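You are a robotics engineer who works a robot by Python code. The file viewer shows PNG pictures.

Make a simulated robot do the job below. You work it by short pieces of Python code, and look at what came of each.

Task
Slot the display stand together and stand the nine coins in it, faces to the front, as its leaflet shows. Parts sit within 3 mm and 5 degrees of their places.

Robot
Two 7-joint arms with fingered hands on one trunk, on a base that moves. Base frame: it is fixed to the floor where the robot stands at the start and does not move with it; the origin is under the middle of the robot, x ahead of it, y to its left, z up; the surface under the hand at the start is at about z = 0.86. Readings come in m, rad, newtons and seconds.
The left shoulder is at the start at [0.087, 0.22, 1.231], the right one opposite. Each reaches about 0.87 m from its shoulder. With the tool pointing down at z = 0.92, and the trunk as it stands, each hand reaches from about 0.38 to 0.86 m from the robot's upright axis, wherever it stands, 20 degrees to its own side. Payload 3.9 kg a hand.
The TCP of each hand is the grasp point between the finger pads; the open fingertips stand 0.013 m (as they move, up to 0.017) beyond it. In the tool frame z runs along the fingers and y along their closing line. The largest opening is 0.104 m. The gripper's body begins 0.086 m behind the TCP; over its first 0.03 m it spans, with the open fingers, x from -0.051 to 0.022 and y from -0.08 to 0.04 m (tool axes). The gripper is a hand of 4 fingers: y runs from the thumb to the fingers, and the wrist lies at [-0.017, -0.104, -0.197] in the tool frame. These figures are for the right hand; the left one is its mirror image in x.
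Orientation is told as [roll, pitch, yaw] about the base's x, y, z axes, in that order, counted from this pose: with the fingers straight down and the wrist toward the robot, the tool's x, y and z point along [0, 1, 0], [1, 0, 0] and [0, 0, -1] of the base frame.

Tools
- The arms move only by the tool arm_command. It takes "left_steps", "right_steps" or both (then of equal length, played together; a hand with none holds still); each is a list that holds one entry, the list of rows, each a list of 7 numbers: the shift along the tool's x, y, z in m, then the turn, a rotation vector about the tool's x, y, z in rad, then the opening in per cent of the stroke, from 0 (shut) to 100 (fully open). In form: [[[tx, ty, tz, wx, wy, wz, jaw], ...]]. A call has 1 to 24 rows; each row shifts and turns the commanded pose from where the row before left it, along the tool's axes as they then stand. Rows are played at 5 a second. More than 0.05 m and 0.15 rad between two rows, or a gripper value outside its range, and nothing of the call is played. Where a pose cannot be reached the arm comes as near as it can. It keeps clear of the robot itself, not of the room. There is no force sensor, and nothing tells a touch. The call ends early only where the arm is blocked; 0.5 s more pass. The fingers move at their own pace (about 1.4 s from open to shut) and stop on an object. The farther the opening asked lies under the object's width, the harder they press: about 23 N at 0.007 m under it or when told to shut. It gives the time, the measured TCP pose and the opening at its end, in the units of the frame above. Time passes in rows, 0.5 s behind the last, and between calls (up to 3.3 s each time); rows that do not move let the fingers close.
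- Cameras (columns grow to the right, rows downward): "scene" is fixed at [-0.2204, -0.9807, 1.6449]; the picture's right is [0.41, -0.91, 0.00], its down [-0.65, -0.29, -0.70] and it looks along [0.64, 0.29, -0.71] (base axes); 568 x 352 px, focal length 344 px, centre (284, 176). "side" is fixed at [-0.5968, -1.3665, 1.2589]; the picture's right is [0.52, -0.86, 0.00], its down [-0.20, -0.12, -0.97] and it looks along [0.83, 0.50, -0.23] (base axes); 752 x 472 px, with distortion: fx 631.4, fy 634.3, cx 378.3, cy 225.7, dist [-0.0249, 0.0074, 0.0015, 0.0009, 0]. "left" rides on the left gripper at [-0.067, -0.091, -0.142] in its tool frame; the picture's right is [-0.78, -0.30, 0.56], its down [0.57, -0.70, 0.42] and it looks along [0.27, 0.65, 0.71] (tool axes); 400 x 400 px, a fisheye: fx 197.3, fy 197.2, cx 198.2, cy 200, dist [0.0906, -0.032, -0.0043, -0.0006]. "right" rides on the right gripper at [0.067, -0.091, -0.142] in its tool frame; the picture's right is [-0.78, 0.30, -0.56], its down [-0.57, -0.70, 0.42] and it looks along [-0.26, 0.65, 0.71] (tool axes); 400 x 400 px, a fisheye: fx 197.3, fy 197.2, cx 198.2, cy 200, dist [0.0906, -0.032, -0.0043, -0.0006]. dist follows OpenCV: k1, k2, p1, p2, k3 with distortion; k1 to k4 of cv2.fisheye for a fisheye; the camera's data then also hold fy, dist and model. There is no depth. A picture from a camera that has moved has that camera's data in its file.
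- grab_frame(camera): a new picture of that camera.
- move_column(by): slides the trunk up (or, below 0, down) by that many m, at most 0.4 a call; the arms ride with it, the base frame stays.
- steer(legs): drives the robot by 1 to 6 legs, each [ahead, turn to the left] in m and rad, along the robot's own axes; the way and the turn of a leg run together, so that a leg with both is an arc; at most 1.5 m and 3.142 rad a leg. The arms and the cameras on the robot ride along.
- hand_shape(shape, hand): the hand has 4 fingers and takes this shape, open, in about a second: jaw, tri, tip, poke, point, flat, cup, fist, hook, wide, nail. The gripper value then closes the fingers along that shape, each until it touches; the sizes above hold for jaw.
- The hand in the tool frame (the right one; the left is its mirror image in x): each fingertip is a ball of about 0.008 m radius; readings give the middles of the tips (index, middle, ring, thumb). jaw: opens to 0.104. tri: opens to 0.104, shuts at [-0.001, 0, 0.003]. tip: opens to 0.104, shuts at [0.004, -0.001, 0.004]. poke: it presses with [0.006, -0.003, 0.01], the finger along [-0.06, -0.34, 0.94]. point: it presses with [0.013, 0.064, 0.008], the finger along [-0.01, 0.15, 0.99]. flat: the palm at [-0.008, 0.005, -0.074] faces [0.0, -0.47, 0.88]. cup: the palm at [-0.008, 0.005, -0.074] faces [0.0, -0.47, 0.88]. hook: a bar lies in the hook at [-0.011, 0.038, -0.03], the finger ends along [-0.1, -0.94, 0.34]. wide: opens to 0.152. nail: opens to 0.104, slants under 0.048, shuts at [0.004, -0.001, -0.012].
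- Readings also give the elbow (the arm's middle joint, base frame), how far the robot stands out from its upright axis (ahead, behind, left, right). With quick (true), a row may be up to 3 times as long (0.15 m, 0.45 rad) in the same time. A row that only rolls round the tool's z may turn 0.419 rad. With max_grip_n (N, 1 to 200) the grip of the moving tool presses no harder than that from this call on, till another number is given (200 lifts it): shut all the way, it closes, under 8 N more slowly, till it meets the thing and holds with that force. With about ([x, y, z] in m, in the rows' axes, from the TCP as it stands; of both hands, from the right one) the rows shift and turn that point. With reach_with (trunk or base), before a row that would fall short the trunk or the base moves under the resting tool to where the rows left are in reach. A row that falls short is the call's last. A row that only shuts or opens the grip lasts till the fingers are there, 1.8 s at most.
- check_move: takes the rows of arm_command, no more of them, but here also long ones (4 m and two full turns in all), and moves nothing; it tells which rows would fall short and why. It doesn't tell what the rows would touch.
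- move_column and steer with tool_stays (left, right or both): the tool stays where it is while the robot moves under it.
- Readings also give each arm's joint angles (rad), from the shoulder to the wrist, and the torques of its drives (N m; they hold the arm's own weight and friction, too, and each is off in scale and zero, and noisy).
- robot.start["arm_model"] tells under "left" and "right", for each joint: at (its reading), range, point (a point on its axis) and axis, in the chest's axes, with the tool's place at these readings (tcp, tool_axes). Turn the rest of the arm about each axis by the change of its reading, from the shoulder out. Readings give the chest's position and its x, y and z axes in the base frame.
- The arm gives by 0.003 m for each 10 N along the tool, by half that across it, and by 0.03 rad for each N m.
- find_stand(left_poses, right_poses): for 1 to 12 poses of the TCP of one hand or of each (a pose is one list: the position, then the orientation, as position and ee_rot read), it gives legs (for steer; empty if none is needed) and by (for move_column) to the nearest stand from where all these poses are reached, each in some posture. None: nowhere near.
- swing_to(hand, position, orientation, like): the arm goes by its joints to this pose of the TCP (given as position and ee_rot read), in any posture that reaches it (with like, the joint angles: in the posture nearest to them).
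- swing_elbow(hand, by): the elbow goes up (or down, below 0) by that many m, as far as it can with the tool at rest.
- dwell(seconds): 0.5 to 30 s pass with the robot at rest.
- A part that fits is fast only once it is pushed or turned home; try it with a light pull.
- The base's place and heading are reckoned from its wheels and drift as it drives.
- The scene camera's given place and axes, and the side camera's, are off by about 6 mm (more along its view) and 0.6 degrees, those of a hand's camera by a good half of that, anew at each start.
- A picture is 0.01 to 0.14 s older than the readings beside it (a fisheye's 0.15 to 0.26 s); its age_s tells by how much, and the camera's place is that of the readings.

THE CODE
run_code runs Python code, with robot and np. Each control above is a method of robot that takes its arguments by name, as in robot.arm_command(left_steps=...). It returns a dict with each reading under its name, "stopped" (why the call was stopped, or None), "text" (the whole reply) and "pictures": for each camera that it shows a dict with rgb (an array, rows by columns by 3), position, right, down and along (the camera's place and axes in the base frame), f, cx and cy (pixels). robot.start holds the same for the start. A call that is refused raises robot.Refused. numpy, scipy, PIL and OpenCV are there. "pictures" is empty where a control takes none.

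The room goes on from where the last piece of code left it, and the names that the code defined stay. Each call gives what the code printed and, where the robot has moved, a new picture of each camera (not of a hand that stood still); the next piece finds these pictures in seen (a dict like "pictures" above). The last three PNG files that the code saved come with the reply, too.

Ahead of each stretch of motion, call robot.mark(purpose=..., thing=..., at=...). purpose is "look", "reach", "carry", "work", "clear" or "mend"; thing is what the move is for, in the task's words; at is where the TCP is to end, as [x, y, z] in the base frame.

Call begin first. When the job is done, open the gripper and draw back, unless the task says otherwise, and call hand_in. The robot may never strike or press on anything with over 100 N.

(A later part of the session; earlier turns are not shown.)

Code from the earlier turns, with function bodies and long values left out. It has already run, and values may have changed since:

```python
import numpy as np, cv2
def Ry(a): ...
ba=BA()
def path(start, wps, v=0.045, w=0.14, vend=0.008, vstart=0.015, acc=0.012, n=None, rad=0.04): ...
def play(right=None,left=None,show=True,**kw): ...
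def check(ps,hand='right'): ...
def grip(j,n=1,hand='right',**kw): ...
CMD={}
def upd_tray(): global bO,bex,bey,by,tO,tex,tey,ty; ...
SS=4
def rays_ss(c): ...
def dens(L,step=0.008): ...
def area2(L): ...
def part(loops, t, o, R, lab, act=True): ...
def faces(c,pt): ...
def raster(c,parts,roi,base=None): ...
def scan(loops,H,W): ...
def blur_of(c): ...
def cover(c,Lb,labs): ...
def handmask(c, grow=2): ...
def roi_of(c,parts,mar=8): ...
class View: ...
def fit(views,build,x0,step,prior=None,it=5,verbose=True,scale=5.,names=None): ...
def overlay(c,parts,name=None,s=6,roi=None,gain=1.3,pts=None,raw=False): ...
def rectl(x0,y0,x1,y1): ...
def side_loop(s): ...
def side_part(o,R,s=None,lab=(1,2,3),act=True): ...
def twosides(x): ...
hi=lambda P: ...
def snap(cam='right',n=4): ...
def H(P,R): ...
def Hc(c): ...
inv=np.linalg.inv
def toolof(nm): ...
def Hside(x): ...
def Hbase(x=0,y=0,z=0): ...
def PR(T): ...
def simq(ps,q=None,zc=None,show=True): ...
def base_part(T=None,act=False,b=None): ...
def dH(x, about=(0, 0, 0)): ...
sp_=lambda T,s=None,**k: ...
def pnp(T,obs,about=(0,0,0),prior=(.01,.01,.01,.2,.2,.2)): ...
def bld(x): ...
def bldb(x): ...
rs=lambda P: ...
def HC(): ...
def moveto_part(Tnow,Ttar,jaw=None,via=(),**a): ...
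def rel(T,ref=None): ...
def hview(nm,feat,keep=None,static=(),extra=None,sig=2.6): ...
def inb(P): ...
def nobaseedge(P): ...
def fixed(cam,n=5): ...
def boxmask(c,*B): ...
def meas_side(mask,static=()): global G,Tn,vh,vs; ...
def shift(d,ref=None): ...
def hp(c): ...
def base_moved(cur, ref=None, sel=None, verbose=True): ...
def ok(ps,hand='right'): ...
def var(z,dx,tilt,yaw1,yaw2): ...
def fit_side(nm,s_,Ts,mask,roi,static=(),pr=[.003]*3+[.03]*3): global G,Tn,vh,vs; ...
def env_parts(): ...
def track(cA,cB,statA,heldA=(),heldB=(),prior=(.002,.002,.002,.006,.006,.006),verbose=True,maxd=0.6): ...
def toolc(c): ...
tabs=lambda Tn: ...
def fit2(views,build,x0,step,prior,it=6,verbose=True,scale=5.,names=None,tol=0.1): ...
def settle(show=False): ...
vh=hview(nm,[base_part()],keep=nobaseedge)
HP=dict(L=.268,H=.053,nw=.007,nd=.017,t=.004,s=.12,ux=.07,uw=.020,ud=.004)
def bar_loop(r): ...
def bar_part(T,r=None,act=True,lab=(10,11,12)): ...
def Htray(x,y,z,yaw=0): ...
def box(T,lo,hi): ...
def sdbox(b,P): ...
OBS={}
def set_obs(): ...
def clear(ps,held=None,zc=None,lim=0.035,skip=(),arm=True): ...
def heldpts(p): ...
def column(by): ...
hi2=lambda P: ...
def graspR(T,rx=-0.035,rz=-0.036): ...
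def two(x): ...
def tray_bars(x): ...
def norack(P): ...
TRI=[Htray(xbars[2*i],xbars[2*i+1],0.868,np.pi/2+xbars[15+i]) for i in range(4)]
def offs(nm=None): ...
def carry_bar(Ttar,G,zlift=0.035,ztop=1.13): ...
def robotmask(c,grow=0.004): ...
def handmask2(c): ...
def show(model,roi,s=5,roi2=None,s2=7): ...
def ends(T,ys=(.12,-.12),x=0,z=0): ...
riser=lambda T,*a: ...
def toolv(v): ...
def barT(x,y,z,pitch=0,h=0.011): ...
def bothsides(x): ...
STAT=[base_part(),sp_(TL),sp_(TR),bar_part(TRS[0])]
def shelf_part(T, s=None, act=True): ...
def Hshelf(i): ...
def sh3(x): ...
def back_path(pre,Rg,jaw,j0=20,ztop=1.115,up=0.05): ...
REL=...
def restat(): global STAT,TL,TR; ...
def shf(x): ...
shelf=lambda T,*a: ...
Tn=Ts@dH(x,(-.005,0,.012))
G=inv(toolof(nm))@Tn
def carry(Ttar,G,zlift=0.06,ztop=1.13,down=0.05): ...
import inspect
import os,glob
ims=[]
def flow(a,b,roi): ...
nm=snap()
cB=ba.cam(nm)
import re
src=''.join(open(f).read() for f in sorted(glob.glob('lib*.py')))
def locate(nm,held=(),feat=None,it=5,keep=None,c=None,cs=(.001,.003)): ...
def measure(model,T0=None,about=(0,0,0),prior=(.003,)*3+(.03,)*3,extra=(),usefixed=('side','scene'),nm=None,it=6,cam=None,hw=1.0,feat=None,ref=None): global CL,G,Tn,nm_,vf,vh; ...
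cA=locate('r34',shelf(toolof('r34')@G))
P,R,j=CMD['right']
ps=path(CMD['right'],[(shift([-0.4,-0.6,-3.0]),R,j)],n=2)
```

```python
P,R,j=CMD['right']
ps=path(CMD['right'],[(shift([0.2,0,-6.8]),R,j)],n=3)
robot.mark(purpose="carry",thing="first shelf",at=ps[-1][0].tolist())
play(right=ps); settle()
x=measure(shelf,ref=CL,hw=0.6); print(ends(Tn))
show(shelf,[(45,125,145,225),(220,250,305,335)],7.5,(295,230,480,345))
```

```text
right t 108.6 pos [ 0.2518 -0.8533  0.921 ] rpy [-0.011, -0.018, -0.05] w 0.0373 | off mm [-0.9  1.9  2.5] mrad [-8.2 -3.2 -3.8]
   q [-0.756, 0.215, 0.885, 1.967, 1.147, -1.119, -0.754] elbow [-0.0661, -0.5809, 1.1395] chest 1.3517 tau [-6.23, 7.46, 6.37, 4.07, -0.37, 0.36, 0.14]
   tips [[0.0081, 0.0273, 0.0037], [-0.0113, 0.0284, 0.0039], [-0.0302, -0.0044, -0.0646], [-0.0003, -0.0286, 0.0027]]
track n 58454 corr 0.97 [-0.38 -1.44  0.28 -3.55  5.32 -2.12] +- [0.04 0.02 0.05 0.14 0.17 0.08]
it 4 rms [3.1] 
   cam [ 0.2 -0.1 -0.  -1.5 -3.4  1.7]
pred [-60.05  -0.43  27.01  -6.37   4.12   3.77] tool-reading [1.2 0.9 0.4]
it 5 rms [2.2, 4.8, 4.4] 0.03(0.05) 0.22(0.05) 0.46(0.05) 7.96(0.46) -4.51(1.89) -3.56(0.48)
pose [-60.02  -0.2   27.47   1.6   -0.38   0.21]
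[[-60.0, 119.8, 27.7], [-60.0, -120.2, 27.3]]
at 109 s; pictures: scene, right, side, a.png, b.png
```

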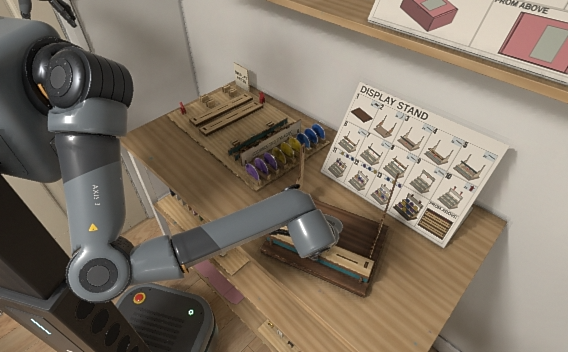

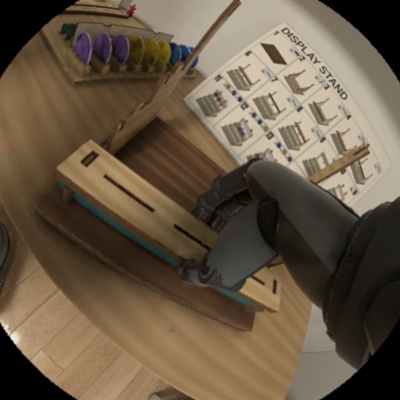

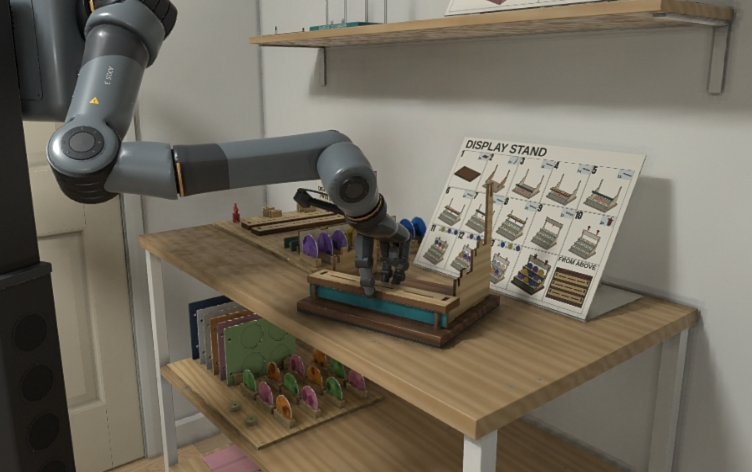

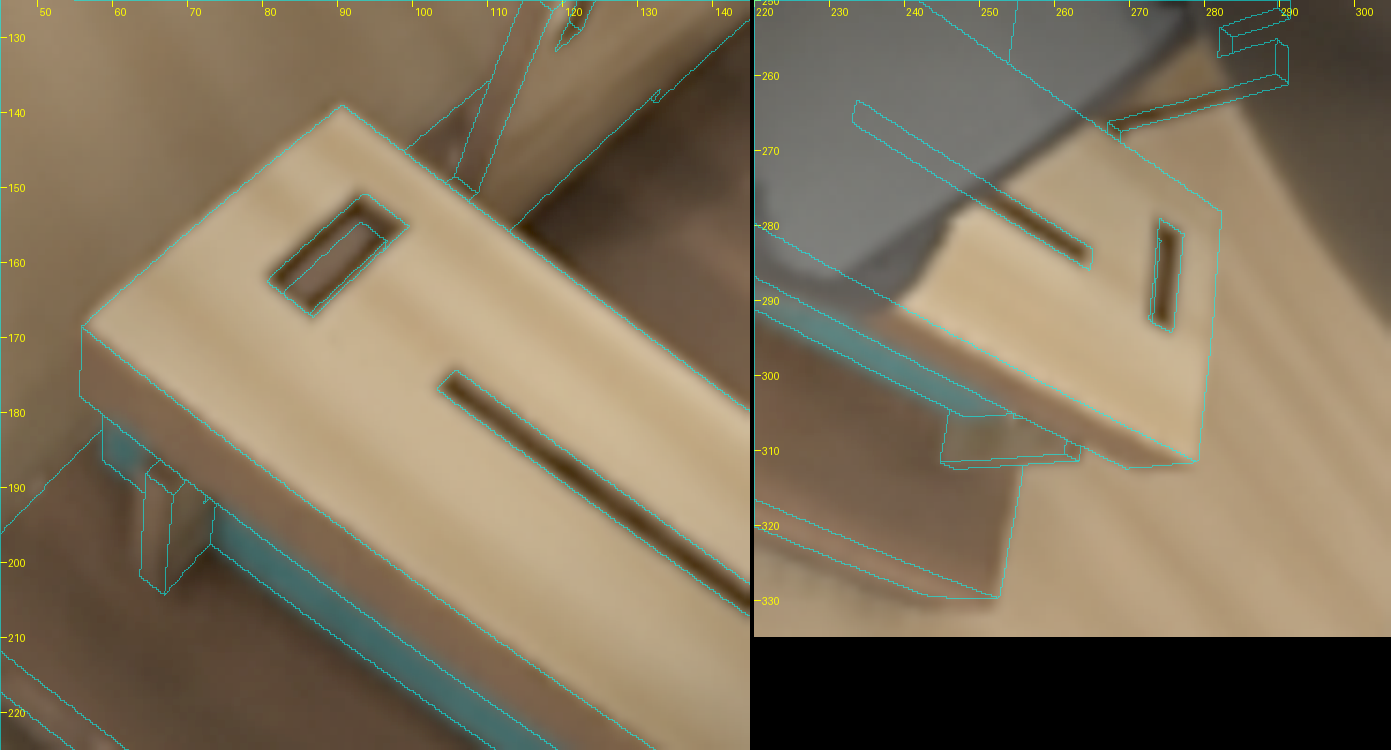

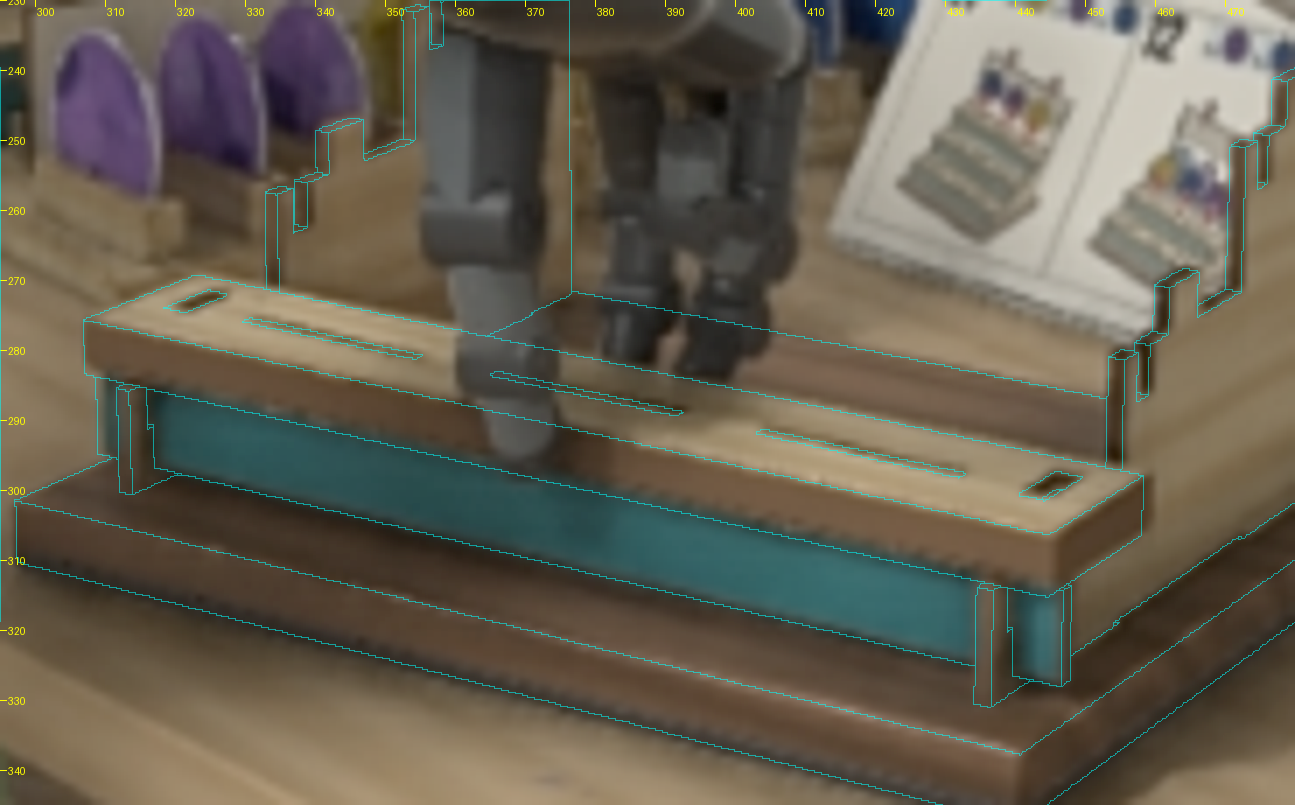

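```python
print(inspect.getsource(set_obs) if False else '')
REL.append(('shelf',H([-0.0600,-0.0002,0.0272],np.eye(3)))); restat()
print([(k,np.round(T[:3,3]*1e3,1)) for k,T in REL]); print(OBS.keys())
Tg=TRI[1]; Pg=(Tg@[0.0003,0.001,0.0175,1])[:3]; Rg=graspR(Tg); pre=Pg+[0,0,0.04]
P0,R0_,_=CMD['right']
rel_=[(P0+[0,0,0.002],R0_,45),(P0+[0,0,0.003],R0_,58)]
C0=CMD['right']; CMD['right']=rel_[-1]
ps=path(CMD['right'],back_path(pre,Rg,18,j0=58))
CMD['right']=C0
ps=rel_+ps
clear(ps); print(len(ps)); 
for p in ps: print(np.round(p[0],3),round(p[2]))
```

```text
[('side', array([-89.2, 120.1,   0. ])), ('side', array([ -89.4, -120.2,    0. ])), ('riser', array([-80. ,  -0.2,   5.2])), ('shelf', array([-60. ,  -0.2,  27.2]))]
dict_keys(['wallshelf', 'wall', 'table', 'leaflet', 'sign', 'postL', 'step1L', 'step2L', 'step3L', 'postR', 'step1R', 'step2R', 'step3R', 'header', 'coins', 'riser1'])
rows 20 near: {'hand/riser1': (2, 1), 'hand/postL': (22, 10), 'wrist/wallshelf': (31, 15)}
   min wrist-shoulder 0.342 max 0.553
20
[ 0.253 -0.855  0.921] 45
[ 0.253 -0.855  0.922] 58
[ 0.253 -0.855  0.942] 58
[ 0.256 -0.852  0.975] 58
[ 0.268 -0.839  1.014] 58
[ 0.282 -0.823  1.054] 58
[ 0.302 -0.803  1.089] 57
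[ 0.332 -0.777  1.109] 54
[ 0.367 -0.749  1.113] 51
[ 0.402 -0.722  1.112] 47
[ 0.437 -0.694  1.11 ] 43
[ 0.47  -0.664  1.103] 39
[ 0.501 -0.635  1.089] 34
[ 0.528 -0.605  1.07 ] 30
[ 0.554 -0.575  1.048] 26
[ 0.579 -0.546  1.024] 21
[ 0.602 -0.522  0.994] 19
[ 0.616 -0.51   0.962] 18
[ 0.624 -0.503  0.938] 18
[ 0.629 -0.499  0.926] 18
at 109 s; pictures: none, as the robot has not moved
```

```python
robot.mark(purpose="clear",thing="first shelf",at=ps[3][0].tolist())
play(right=ps[:2],show=False)
robot.mark(purpose="reach",thing="second riser",at=Pg.tolist())
play(right=ps[2:]); settle()
nm=snap(); c=ba.cam(nm)
overlay(c,[bar_part(TRI[1]),bar_part(TRI[2]),bar_part(TRI[3],HP)],'a.png',s=3.5,roi=(20,60,380,360),gain=1.5)
f=fixed('side'); overlay(f,STAT,'b.png',s=6,roi=(290,170,505,350))
```

```text
right t 114.1 pos [ 0.6281 -0.4971  0.9264] rpy [0.004, -0.034, 1.201] w 0.0169 | off mm [-0.7  1.8  0.9] mrad [1.  5.3 4.1]
   q [0.281, 0.721, -0.209, 1.492, 1.293, -1.21, -0.942] elbow [0.2565, -0.6528, 1.1476] chest 1.3519 tau [17.54, 8.41, 8.54, 4.64, -0.31, 0.51, 0.14]
   tips [[0.0074, 0.0162, 0.0033], [-0.0108, 0.017, 0.0043], [-0.0305, -0.0068, -0.053], [-0.0001, -0.0169, 0.0034]]
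at 115 s; pictures: scene, right, side, a.png, b.png
```

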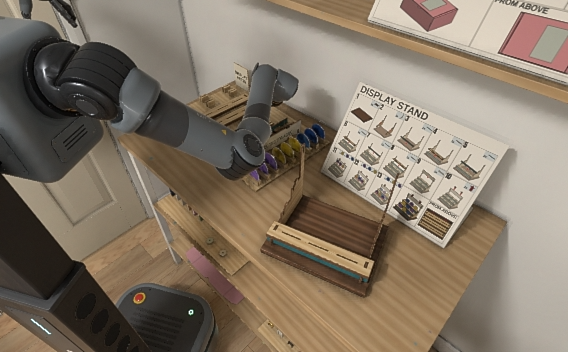

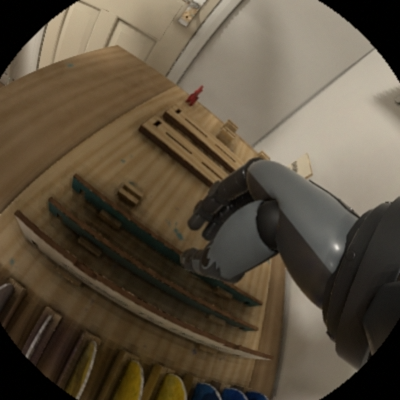

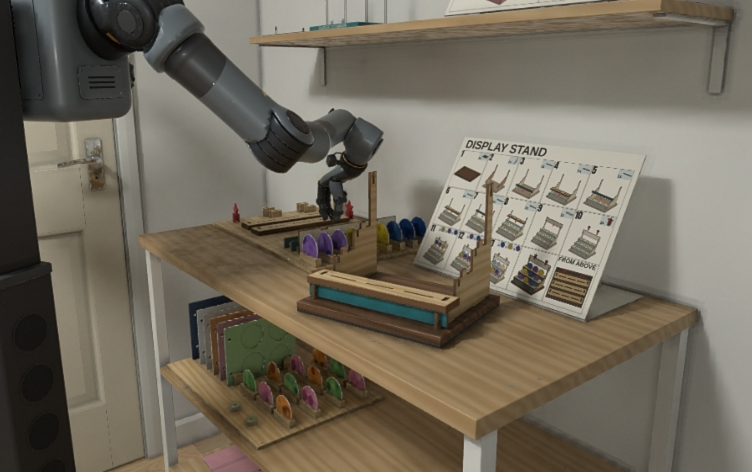

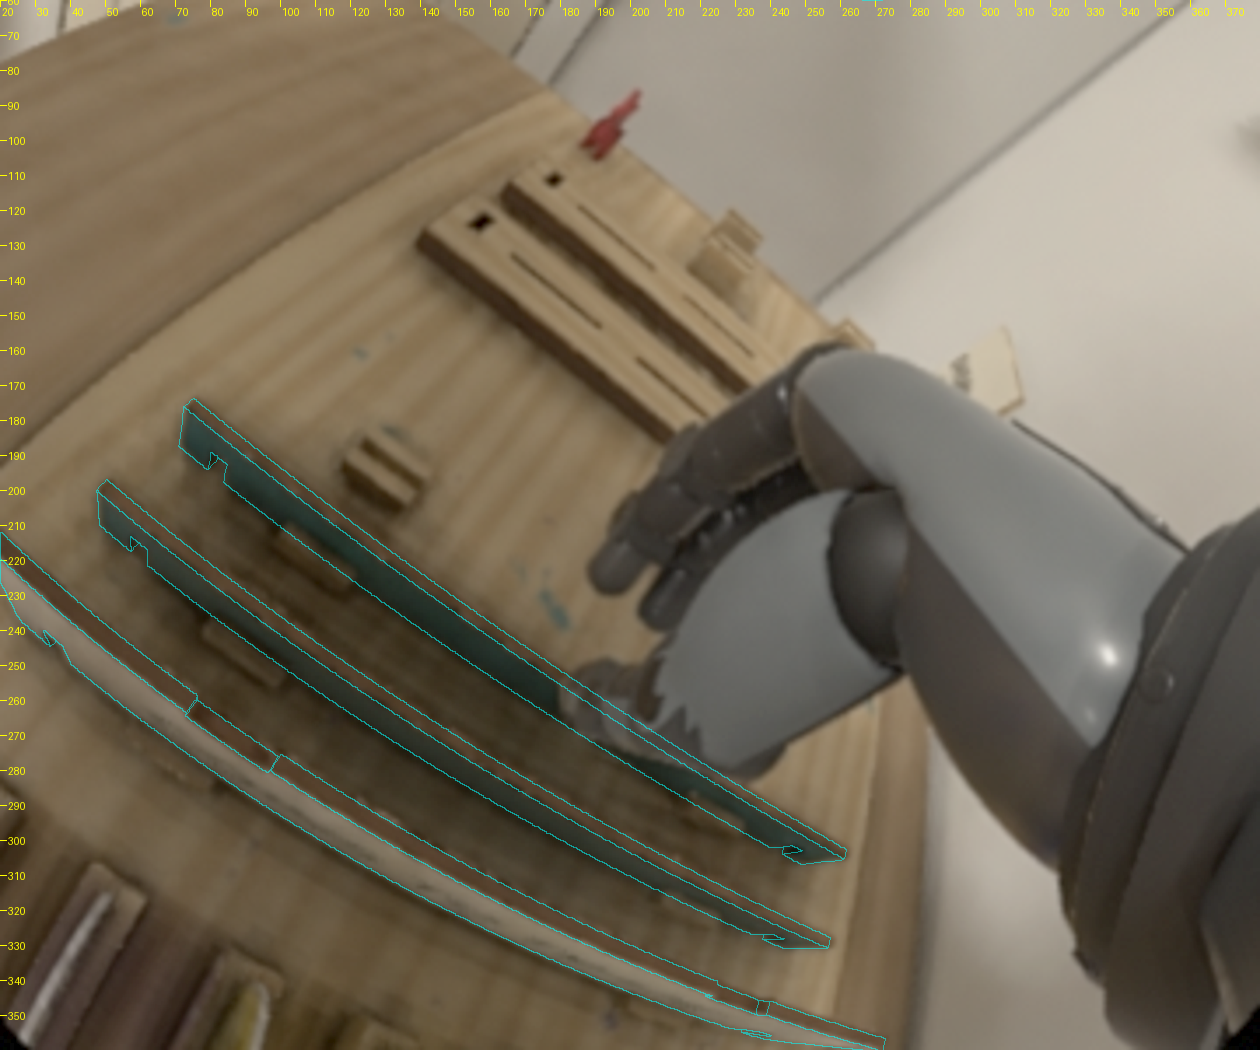

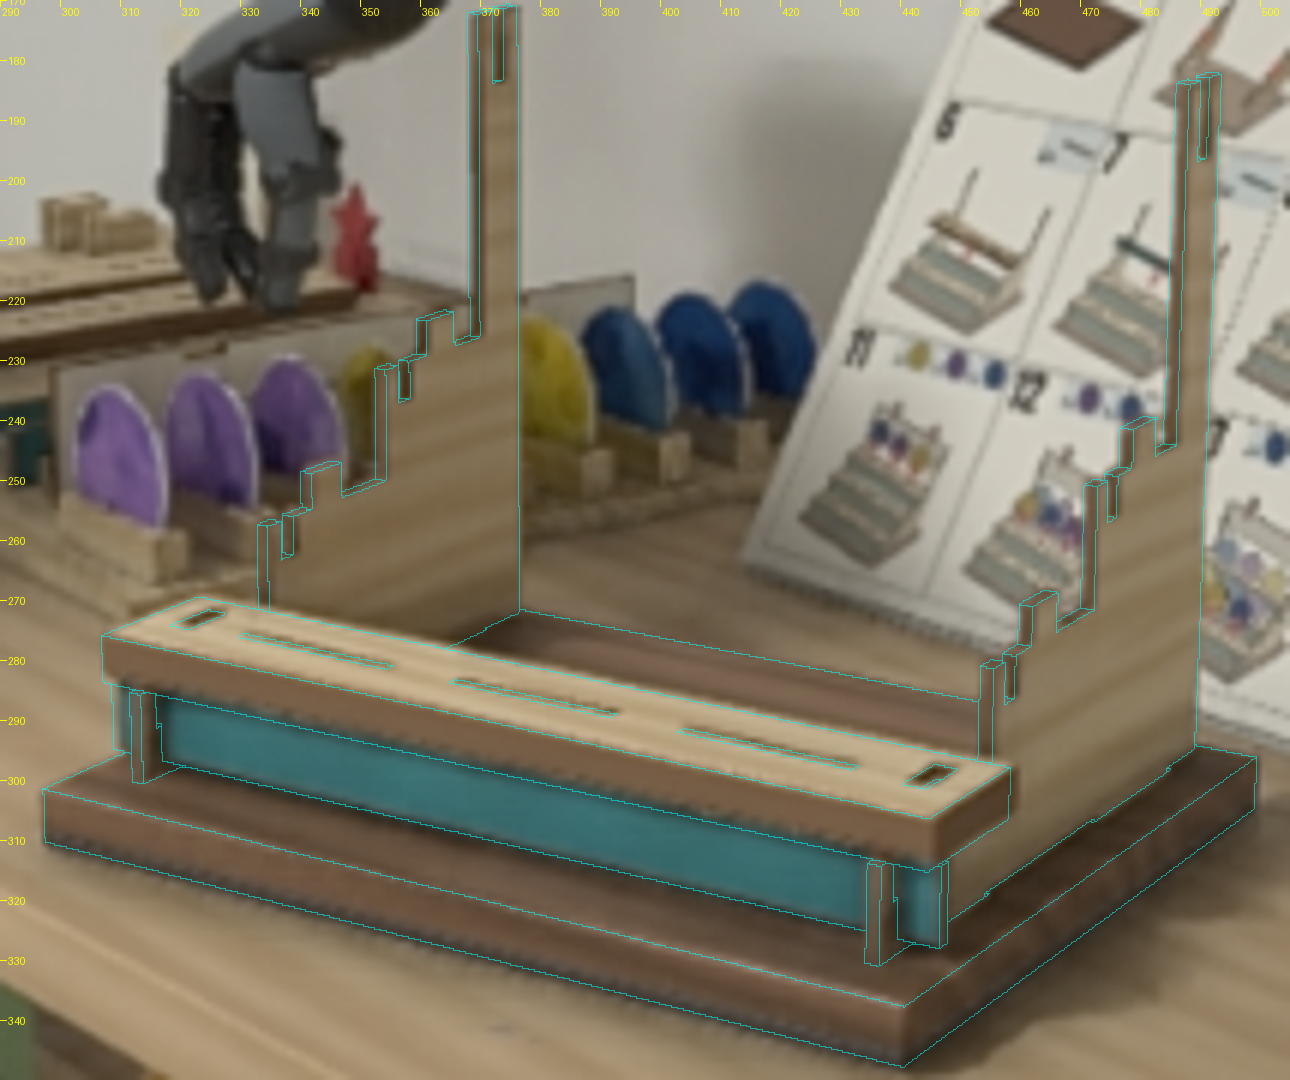

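```python
THUMB=(176,244,215,282)
def trayloc(nm,feat,it=5,cs=(.001,.003)):
    v=hview(nm,feat); v.mask=handmask2(v.c); v.cs=[cs[0]]*3+[cs[1]]*3
    fit2([v],lambda x:[],np.zeros(0),np.zeros(0),np.zeros(0),it=it); return v.c
feat=[bar_part(TRI[1]),bar_part(TRI[2],lab=(14,15,16)),bar_part(TRI[3],HP,lab=(13,17,18))]
c=trayloc(nm,feat)
print('tool in riser frame: seen',rel(toolc(c)@H([0,0,0],Rg.T@TRI[1][:3,:3]),TRI[1]),' cmd',rel(HC()@H([0,0,0],Rg.T@TRI[1][:3,:3]),TRI[1]),' reading',rel(toolof(nm)@H([0,0,0],Rg.T@TRI[1][:3,:3]),TRI[1]))
overlay(c,feat,'a.png',s=4.5,roi=(20,160,290,360),gain=1.8)
cpre=c
```

```text
it 3 rms [2.6] 
   cam [-1.3  0.4  1.3 -0.8 -2.3  1. ]
tool in riser frame: seen [ 3.11  2.65 57.15  4.23  3.19  3.57]  cmd [ 0.3  1.  57.5  0.  -0.  -0. ]  reading [ 2.89  2.19 59.03  2.24  1.46  3.69]
at 115 s; pictures: a.png
```

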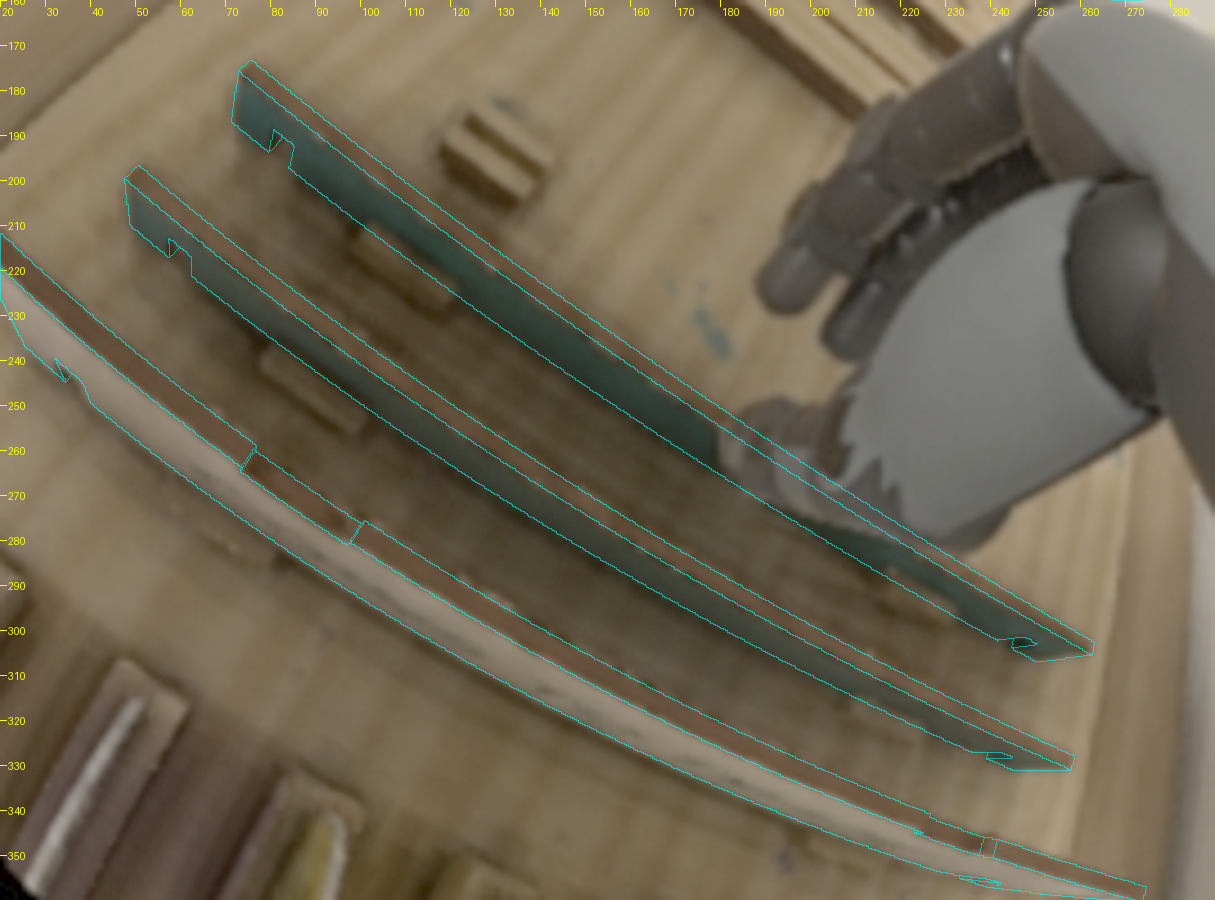

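```python
Pg=(TRI[1]@[0.0003-0.0022,0.001-0.001,0.0175,1])[:3]
ps=path(CMD['right'],[(Pg+[0,0,0.012],Rg,18),(Pg,Rg,18)],v=0.06)
robot.mark(purpose="reach",thing="second riser",at=Pg.tolist())
ps+= [(Pg,Rg,0)]
print(len(ps)); play(right=ps); settle()
THUMB=(181,236,215,274)
nm=snap(); feat2=[bar_part(TRI[2],lab=(14,15,16)),bar_part(TRI[3],HP,lab=(13,17,18))]
v=hview(nm,feat2); v.mask=handmask2(v.c); v.cs=[.001]*3+[.003]*3
x,sd=fit2([v],lambda x:[bar_part(TRI[1]@dH(x,(0,0,0)))],np.zeros(6),[.0004]*3+[.003]*3,[.001,.001,.001,.005,.06,.01],it=6)
Tn=TRI[1]@dH(x,(0,0,0)); G=inv(toolc(v.c))@Tn; print(np.round(G,4))
overlay(v.c,feat2+[bar_part(Tn)],'a.png',s=4.5,roi=(20,130,300,350),gain=1.8)
```

```text
4
right t 116.5 pos [ 0.6285 -0.4999  0.8844] rpy [0.003, -0.034, 1.201] w 0.0007 | off mm [-0.3  1.4 -1.1] mrad [0.6 4.3 4.1]
   q [0.293, 0.675, -0.237, 1.372, 1.292, -1.155, -1.037] elbow [0.2581, -0.6383, 1.1396] chest 1.3519 tau [16.51, 8.55, 8.36, 4.62, -0.26, 0.42, 0.13]
   tips [[0.0073, 0.0082, 0.0037], [-0.0113, 0.0076, 0.004], [-0.0297, -0.0075, -0.0555], [-0.0001, -0.0079, 0.003]]
it 6 rms [2.3] -0.44(0.19) -0.24(0.31) 0.09(0.30) 3.61(3.38) 47.64(7.15) 0.50(2.64)
   cam [-1.2  0.8  2.2 -5.3 -0.1 -2.9]
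[[-0.0379  0.9993 -0.0073 -0.0021]
 [ 0.9963  0.0383  0.0766 -0.001 ]
 [ 0.0768 -0.0044 -0.997   0.0156]
 [ 0.      0.      0.      1.    ]]
at 117 s; pictures: scene, right, side, a.png
```

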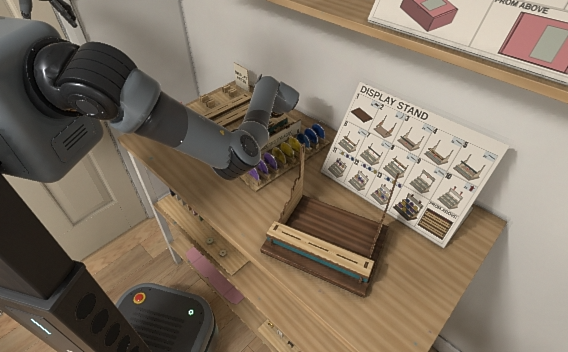

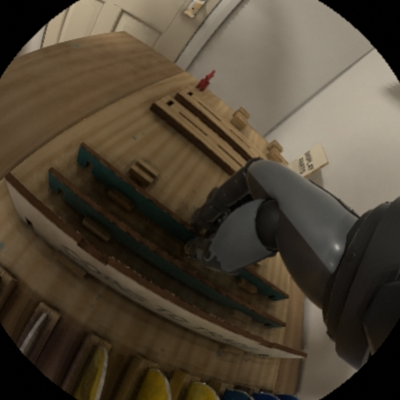

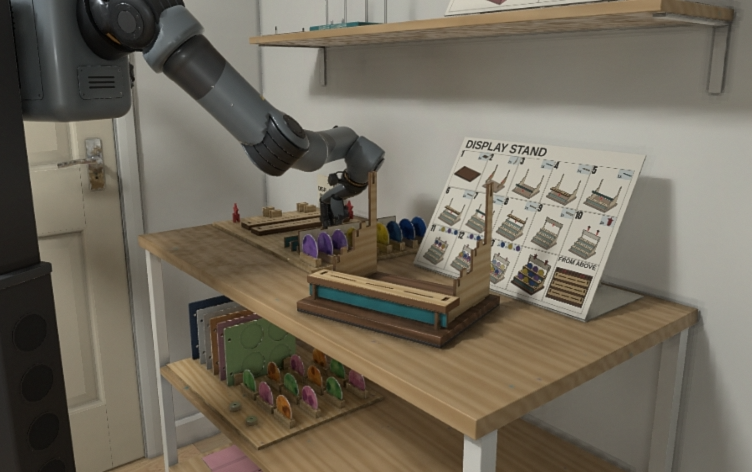

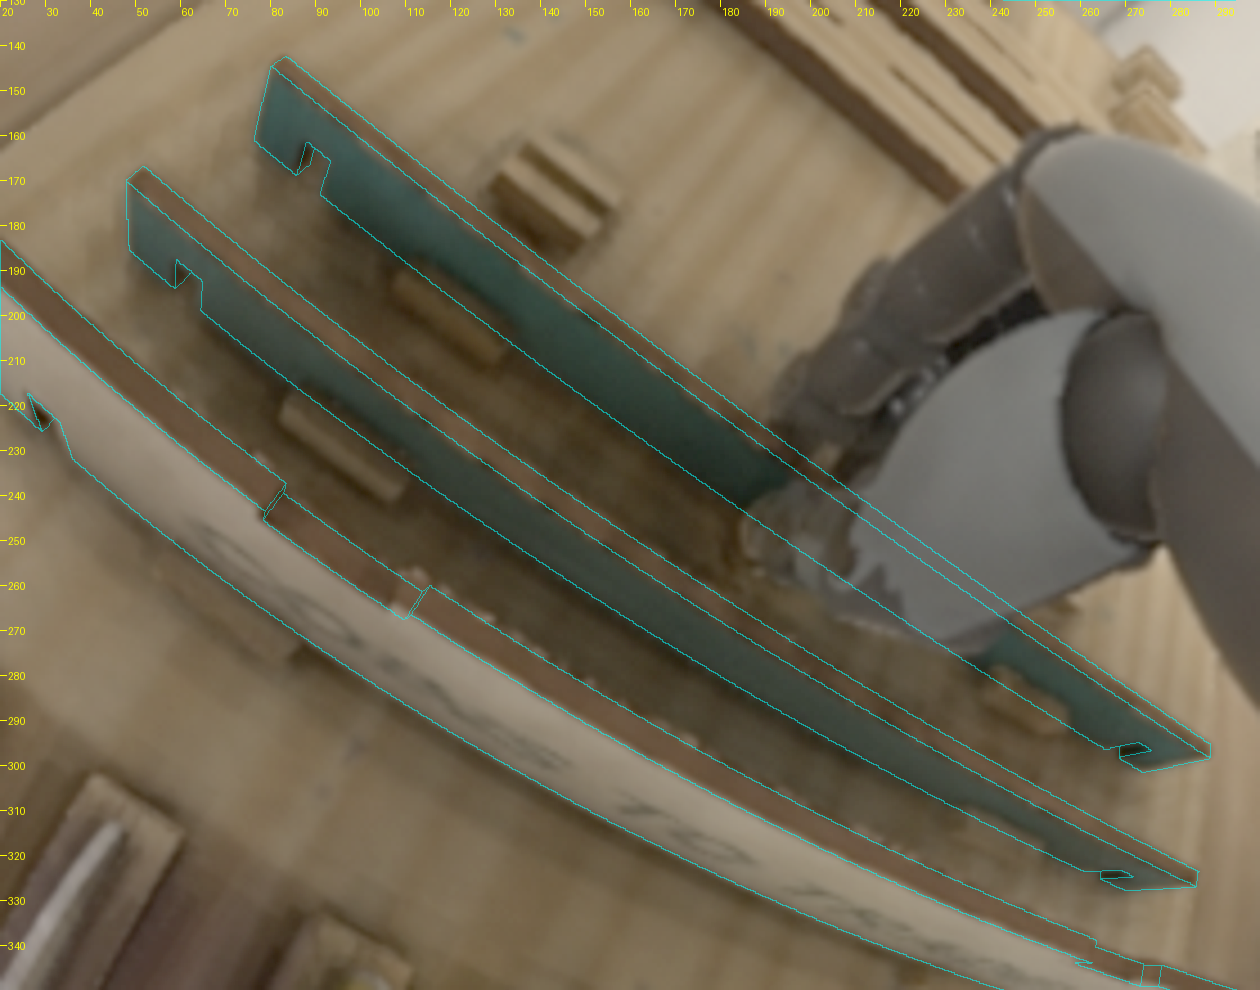

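```python
OBS['shelf1']=box(Hbase(),[-.0872,-.134,.027],[-.0427,.134,.0412])
Gp=G@H([0,0,0.012],np.eye(3))@H([0,0,0],Ry(0.03))@H([0,0,-0.012],np.eye(3))
print(np.round(Gp,3))
RX=lambda i:-0.0800+i*0.0604
Tt_=Hbase(RX(1),-0.0002,0.068)
ps=path(CMD['right'],carry(Tt_,Gp,zlift=0.06))
clear(ps,heldpts(bar_part(Gp)))
print(len(ps))
```

```text
[[-0.038  0.999 -0.008 -0.002]
 [ 0.994  0.038  0.106 -0.001]
 [ 0.107 -0.004 -0.994  0.016]
 [ 0.     0.     0.     1.   ]]
rows 19 near: {'hand/table': (20, 1), 'hand/header': (22, 1), 'part/table': (15, 1), 'wrist/wallshelf': (33, 7), 'part/step2L': (1, 19), 'part/step2R': (1, 19), 'hand/shelf1': (29, 19), 'part/step1L': (30, 19), 'part/step1R': (30, 19), 'part/shelf1': (34, 19)}
   min wrist-shoulder 0.341 max 0.569
19
at 117 s; pictures: none, as the robot has not moved
```

```python
robot.mark(purpose="carry",thing="second riser",at=ps[-1][0].tolist())
play(right=ps); settle(); G=Gp
x=measure(riser,prior=(.003,)*3+(.03,.05,.03),about=(0,0,0.011)); print(ends(Tn))
show(riser,[(60,115,150,215),(220,245,305,325)],8,(295,220,480,345))
```

```text
right t 121.3 pos [ 0.2958 -0.8516  0.9622] rpy [-0.007, -0.105, -0.011] w 0.0006 | off mm [-1.5  0.  -0. ] mrad [1.5 1.6 3.9]
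   q [-0.731, 0.269, 0.906, 2.021, 1.208, -1.122, -0.709] elbow [-0.0576, -0.5956, 1.1449] chest 1.3537 tau [-6.28, 8.27, 8.67, 5.23, -0.38, 0.63, 0.17]
   tips [[0.0073, 0.0082, 0.0037], [-0.0109, 0.007, 0.0028], [-0.0297, -0.0038, -0.0653], [0.0, -0.0068, 0.0018]]
it 5 rms [2.9] 
   cam [-0.7 -2.1 -0.  -1.3 -3.1  1.1]
pred [-19.6    1.58  69.15   3.97   4.58   4.52] tool-reading [1.1 1.8 0.6]
it 5 rms [2.7, 4.3, 2.7] -0.15(0.08) -0.42(0.10) 0.20(0.09) -4.95(0.88) -3.93(3.96) -19.12(0.79)
pose [-19.71   1.1   69.34  -1.02   0.67 -14.6 ]
[[-18.0, 121.1, 69.2], [-21.5, -118.9, 69.5]]
at 122 s; pictures: scene, right, side, a.png, b.png
```

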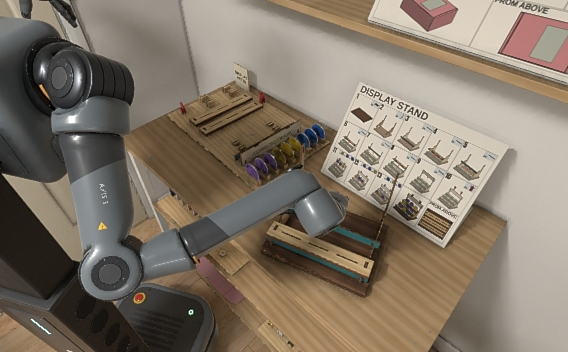

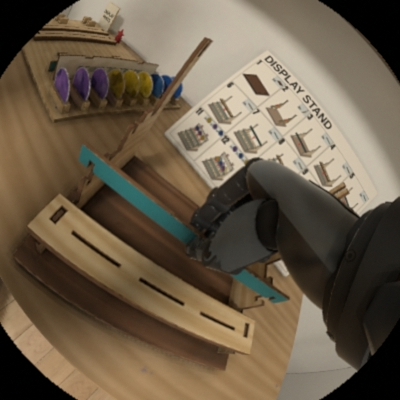

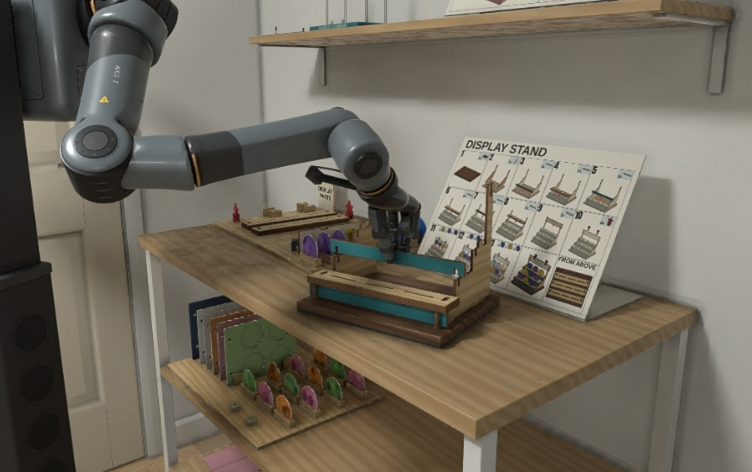

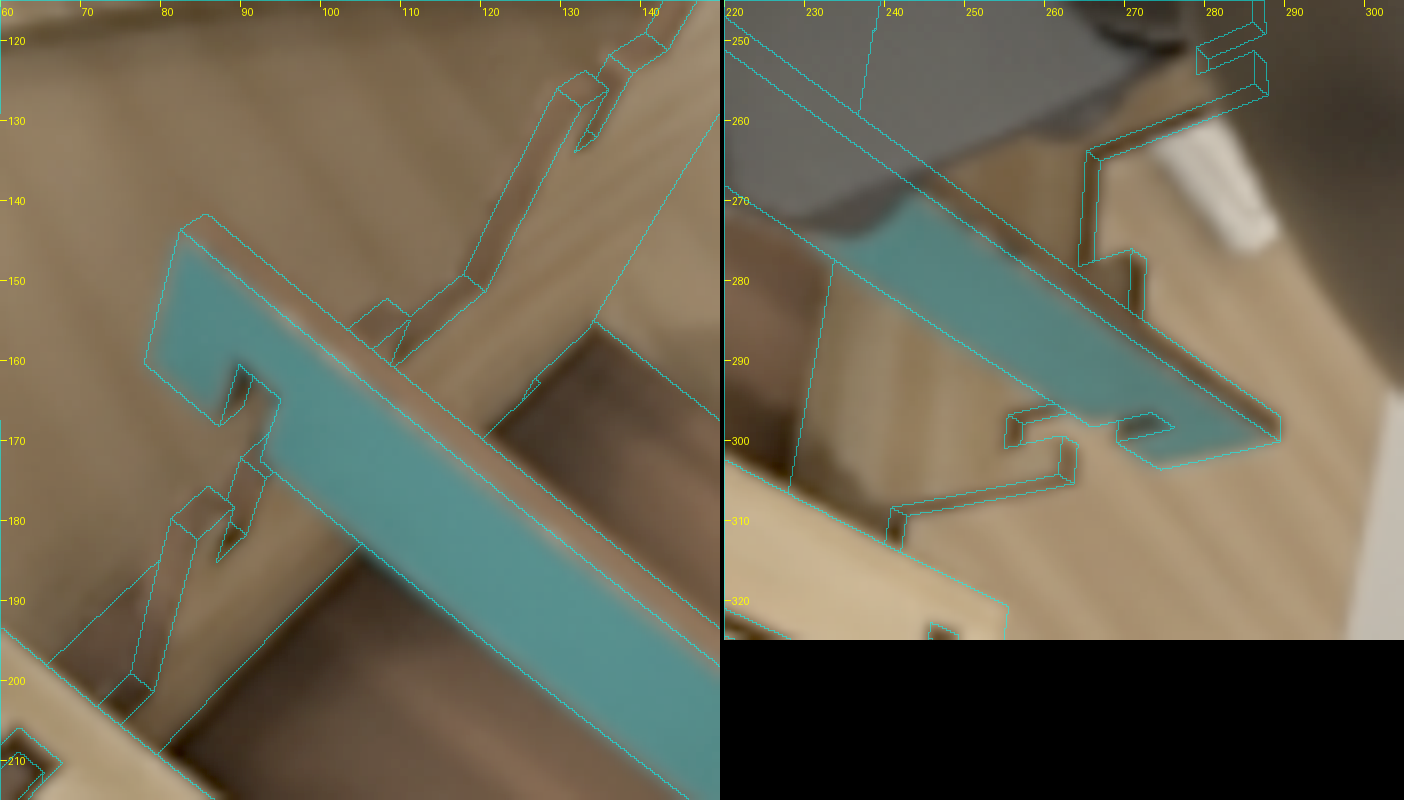

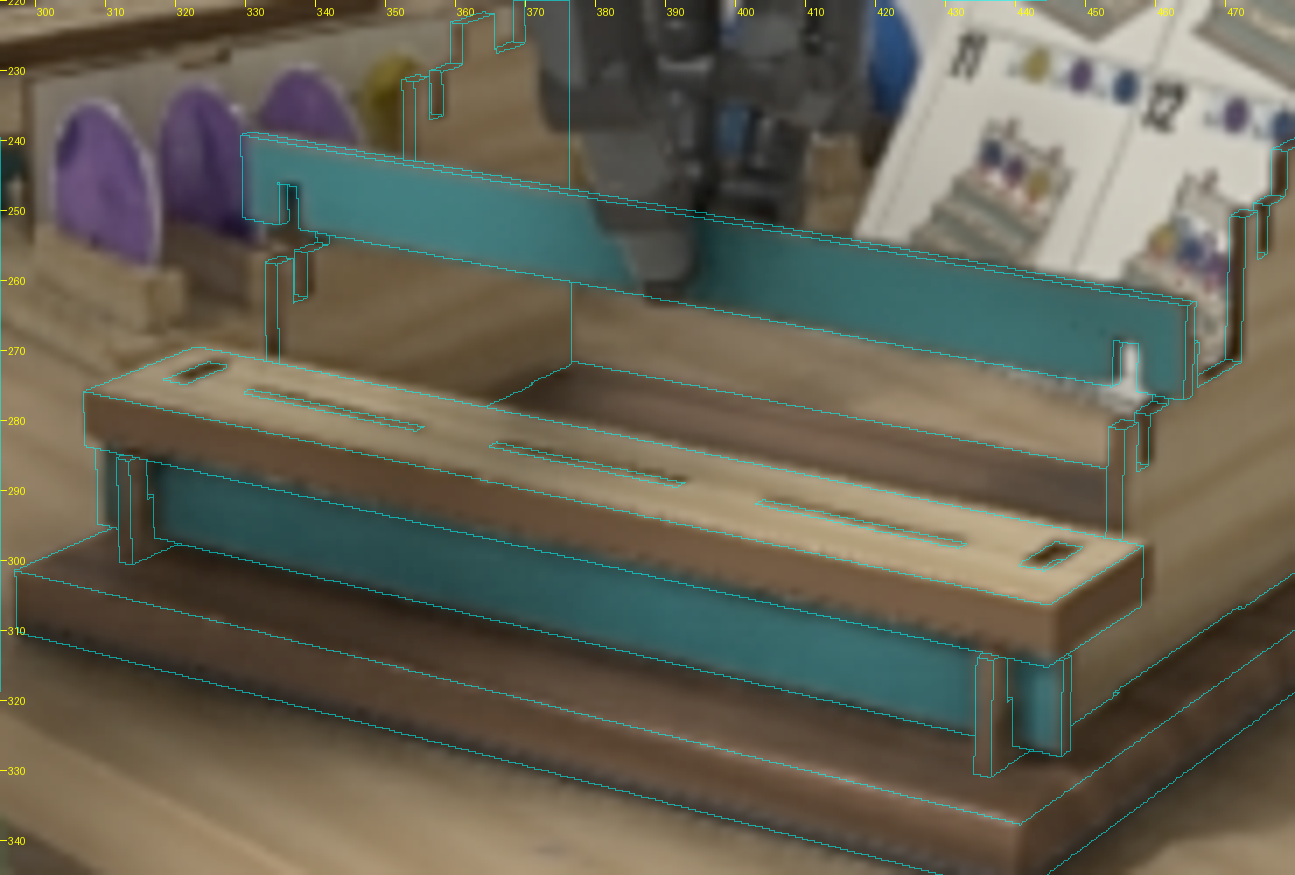

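```python
ps=moveto_part(Tn,Hbase(RX(1),-0.0002,0.0535),via=[Hbase(RX(1),-0.0002,0.065)],v=0.02,rad=0.002)
print(len(ps),[np.round((p[0]-CMD['right'][0])*1e3,1).tolist() for p in ps])
robot.mark(purpose="carry",thing="second riser",at=ps[-1][0].tolist())
play(right=ps); settle()
x=measure(riser,about=(0,0,0.011),ref=CL); print(ends(Tn))
show(riser,[(60,115,150,215),(220,245,305,325)],8,(295,220,480,345))
```

```text
2 [[0.0, -1.3, -9.3], [0.0, -1.3, -15.8]]
right t 122.6 pos [ 0.2977 -0.8517  0.9461] rpy [-0.002, -0.105, -0.002] w 0.0 | off mm [ 0.4  1.3 -0.3] mrad [ 5.5  2.3 -1.2]
   q [-0.717, 0.267, 0.887, 1.979, 1.206, -1.103, -0.747] elbow [-0.0536, -0.5975, 1.1434] chest 1.3537 tau [-5.49, 8.21, 8.45, 5.13, -0.37, 0.61, 0.14]
   tips [[0.0073, 0.0082, 0.0037], [-0.0109, 0.007, 0.0028], [-0.0297, -0.0038, -0.0653], [0.0009, -0.0081, 0.0015]]
track n 61975 corr 0.90 [-0.5  -0.39  1.63 -0.98 -1.14  0.3 ] +- [0.02 0.02 0.02 0.12 0.14 0.08]
it 5 rms [3.2] 
   cam [ 1.3  0.7 -0.1  4.9 -8.1  6.9]
pred [-19.07  -1.13  53.24  11.14   0.47  -1.95] tool-reading [ 1.1 -1.2 -0.7]
it 6 rms [2.9, 3.8, 2.8] -0.14(0.10) 1.55(0.13) -0.24(0.10) -12.05(1.04) -9.07(4.27) -39.70(0.98)
pose [-19.11   0.29  53.02  -0.93  -8.37 -41.7 ]
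[[-14.1, 120.2, 52.9], [-24.1, -119.6, 53.1]]
at 123 s; pictures: scene, right, side, a.png, b.png
```

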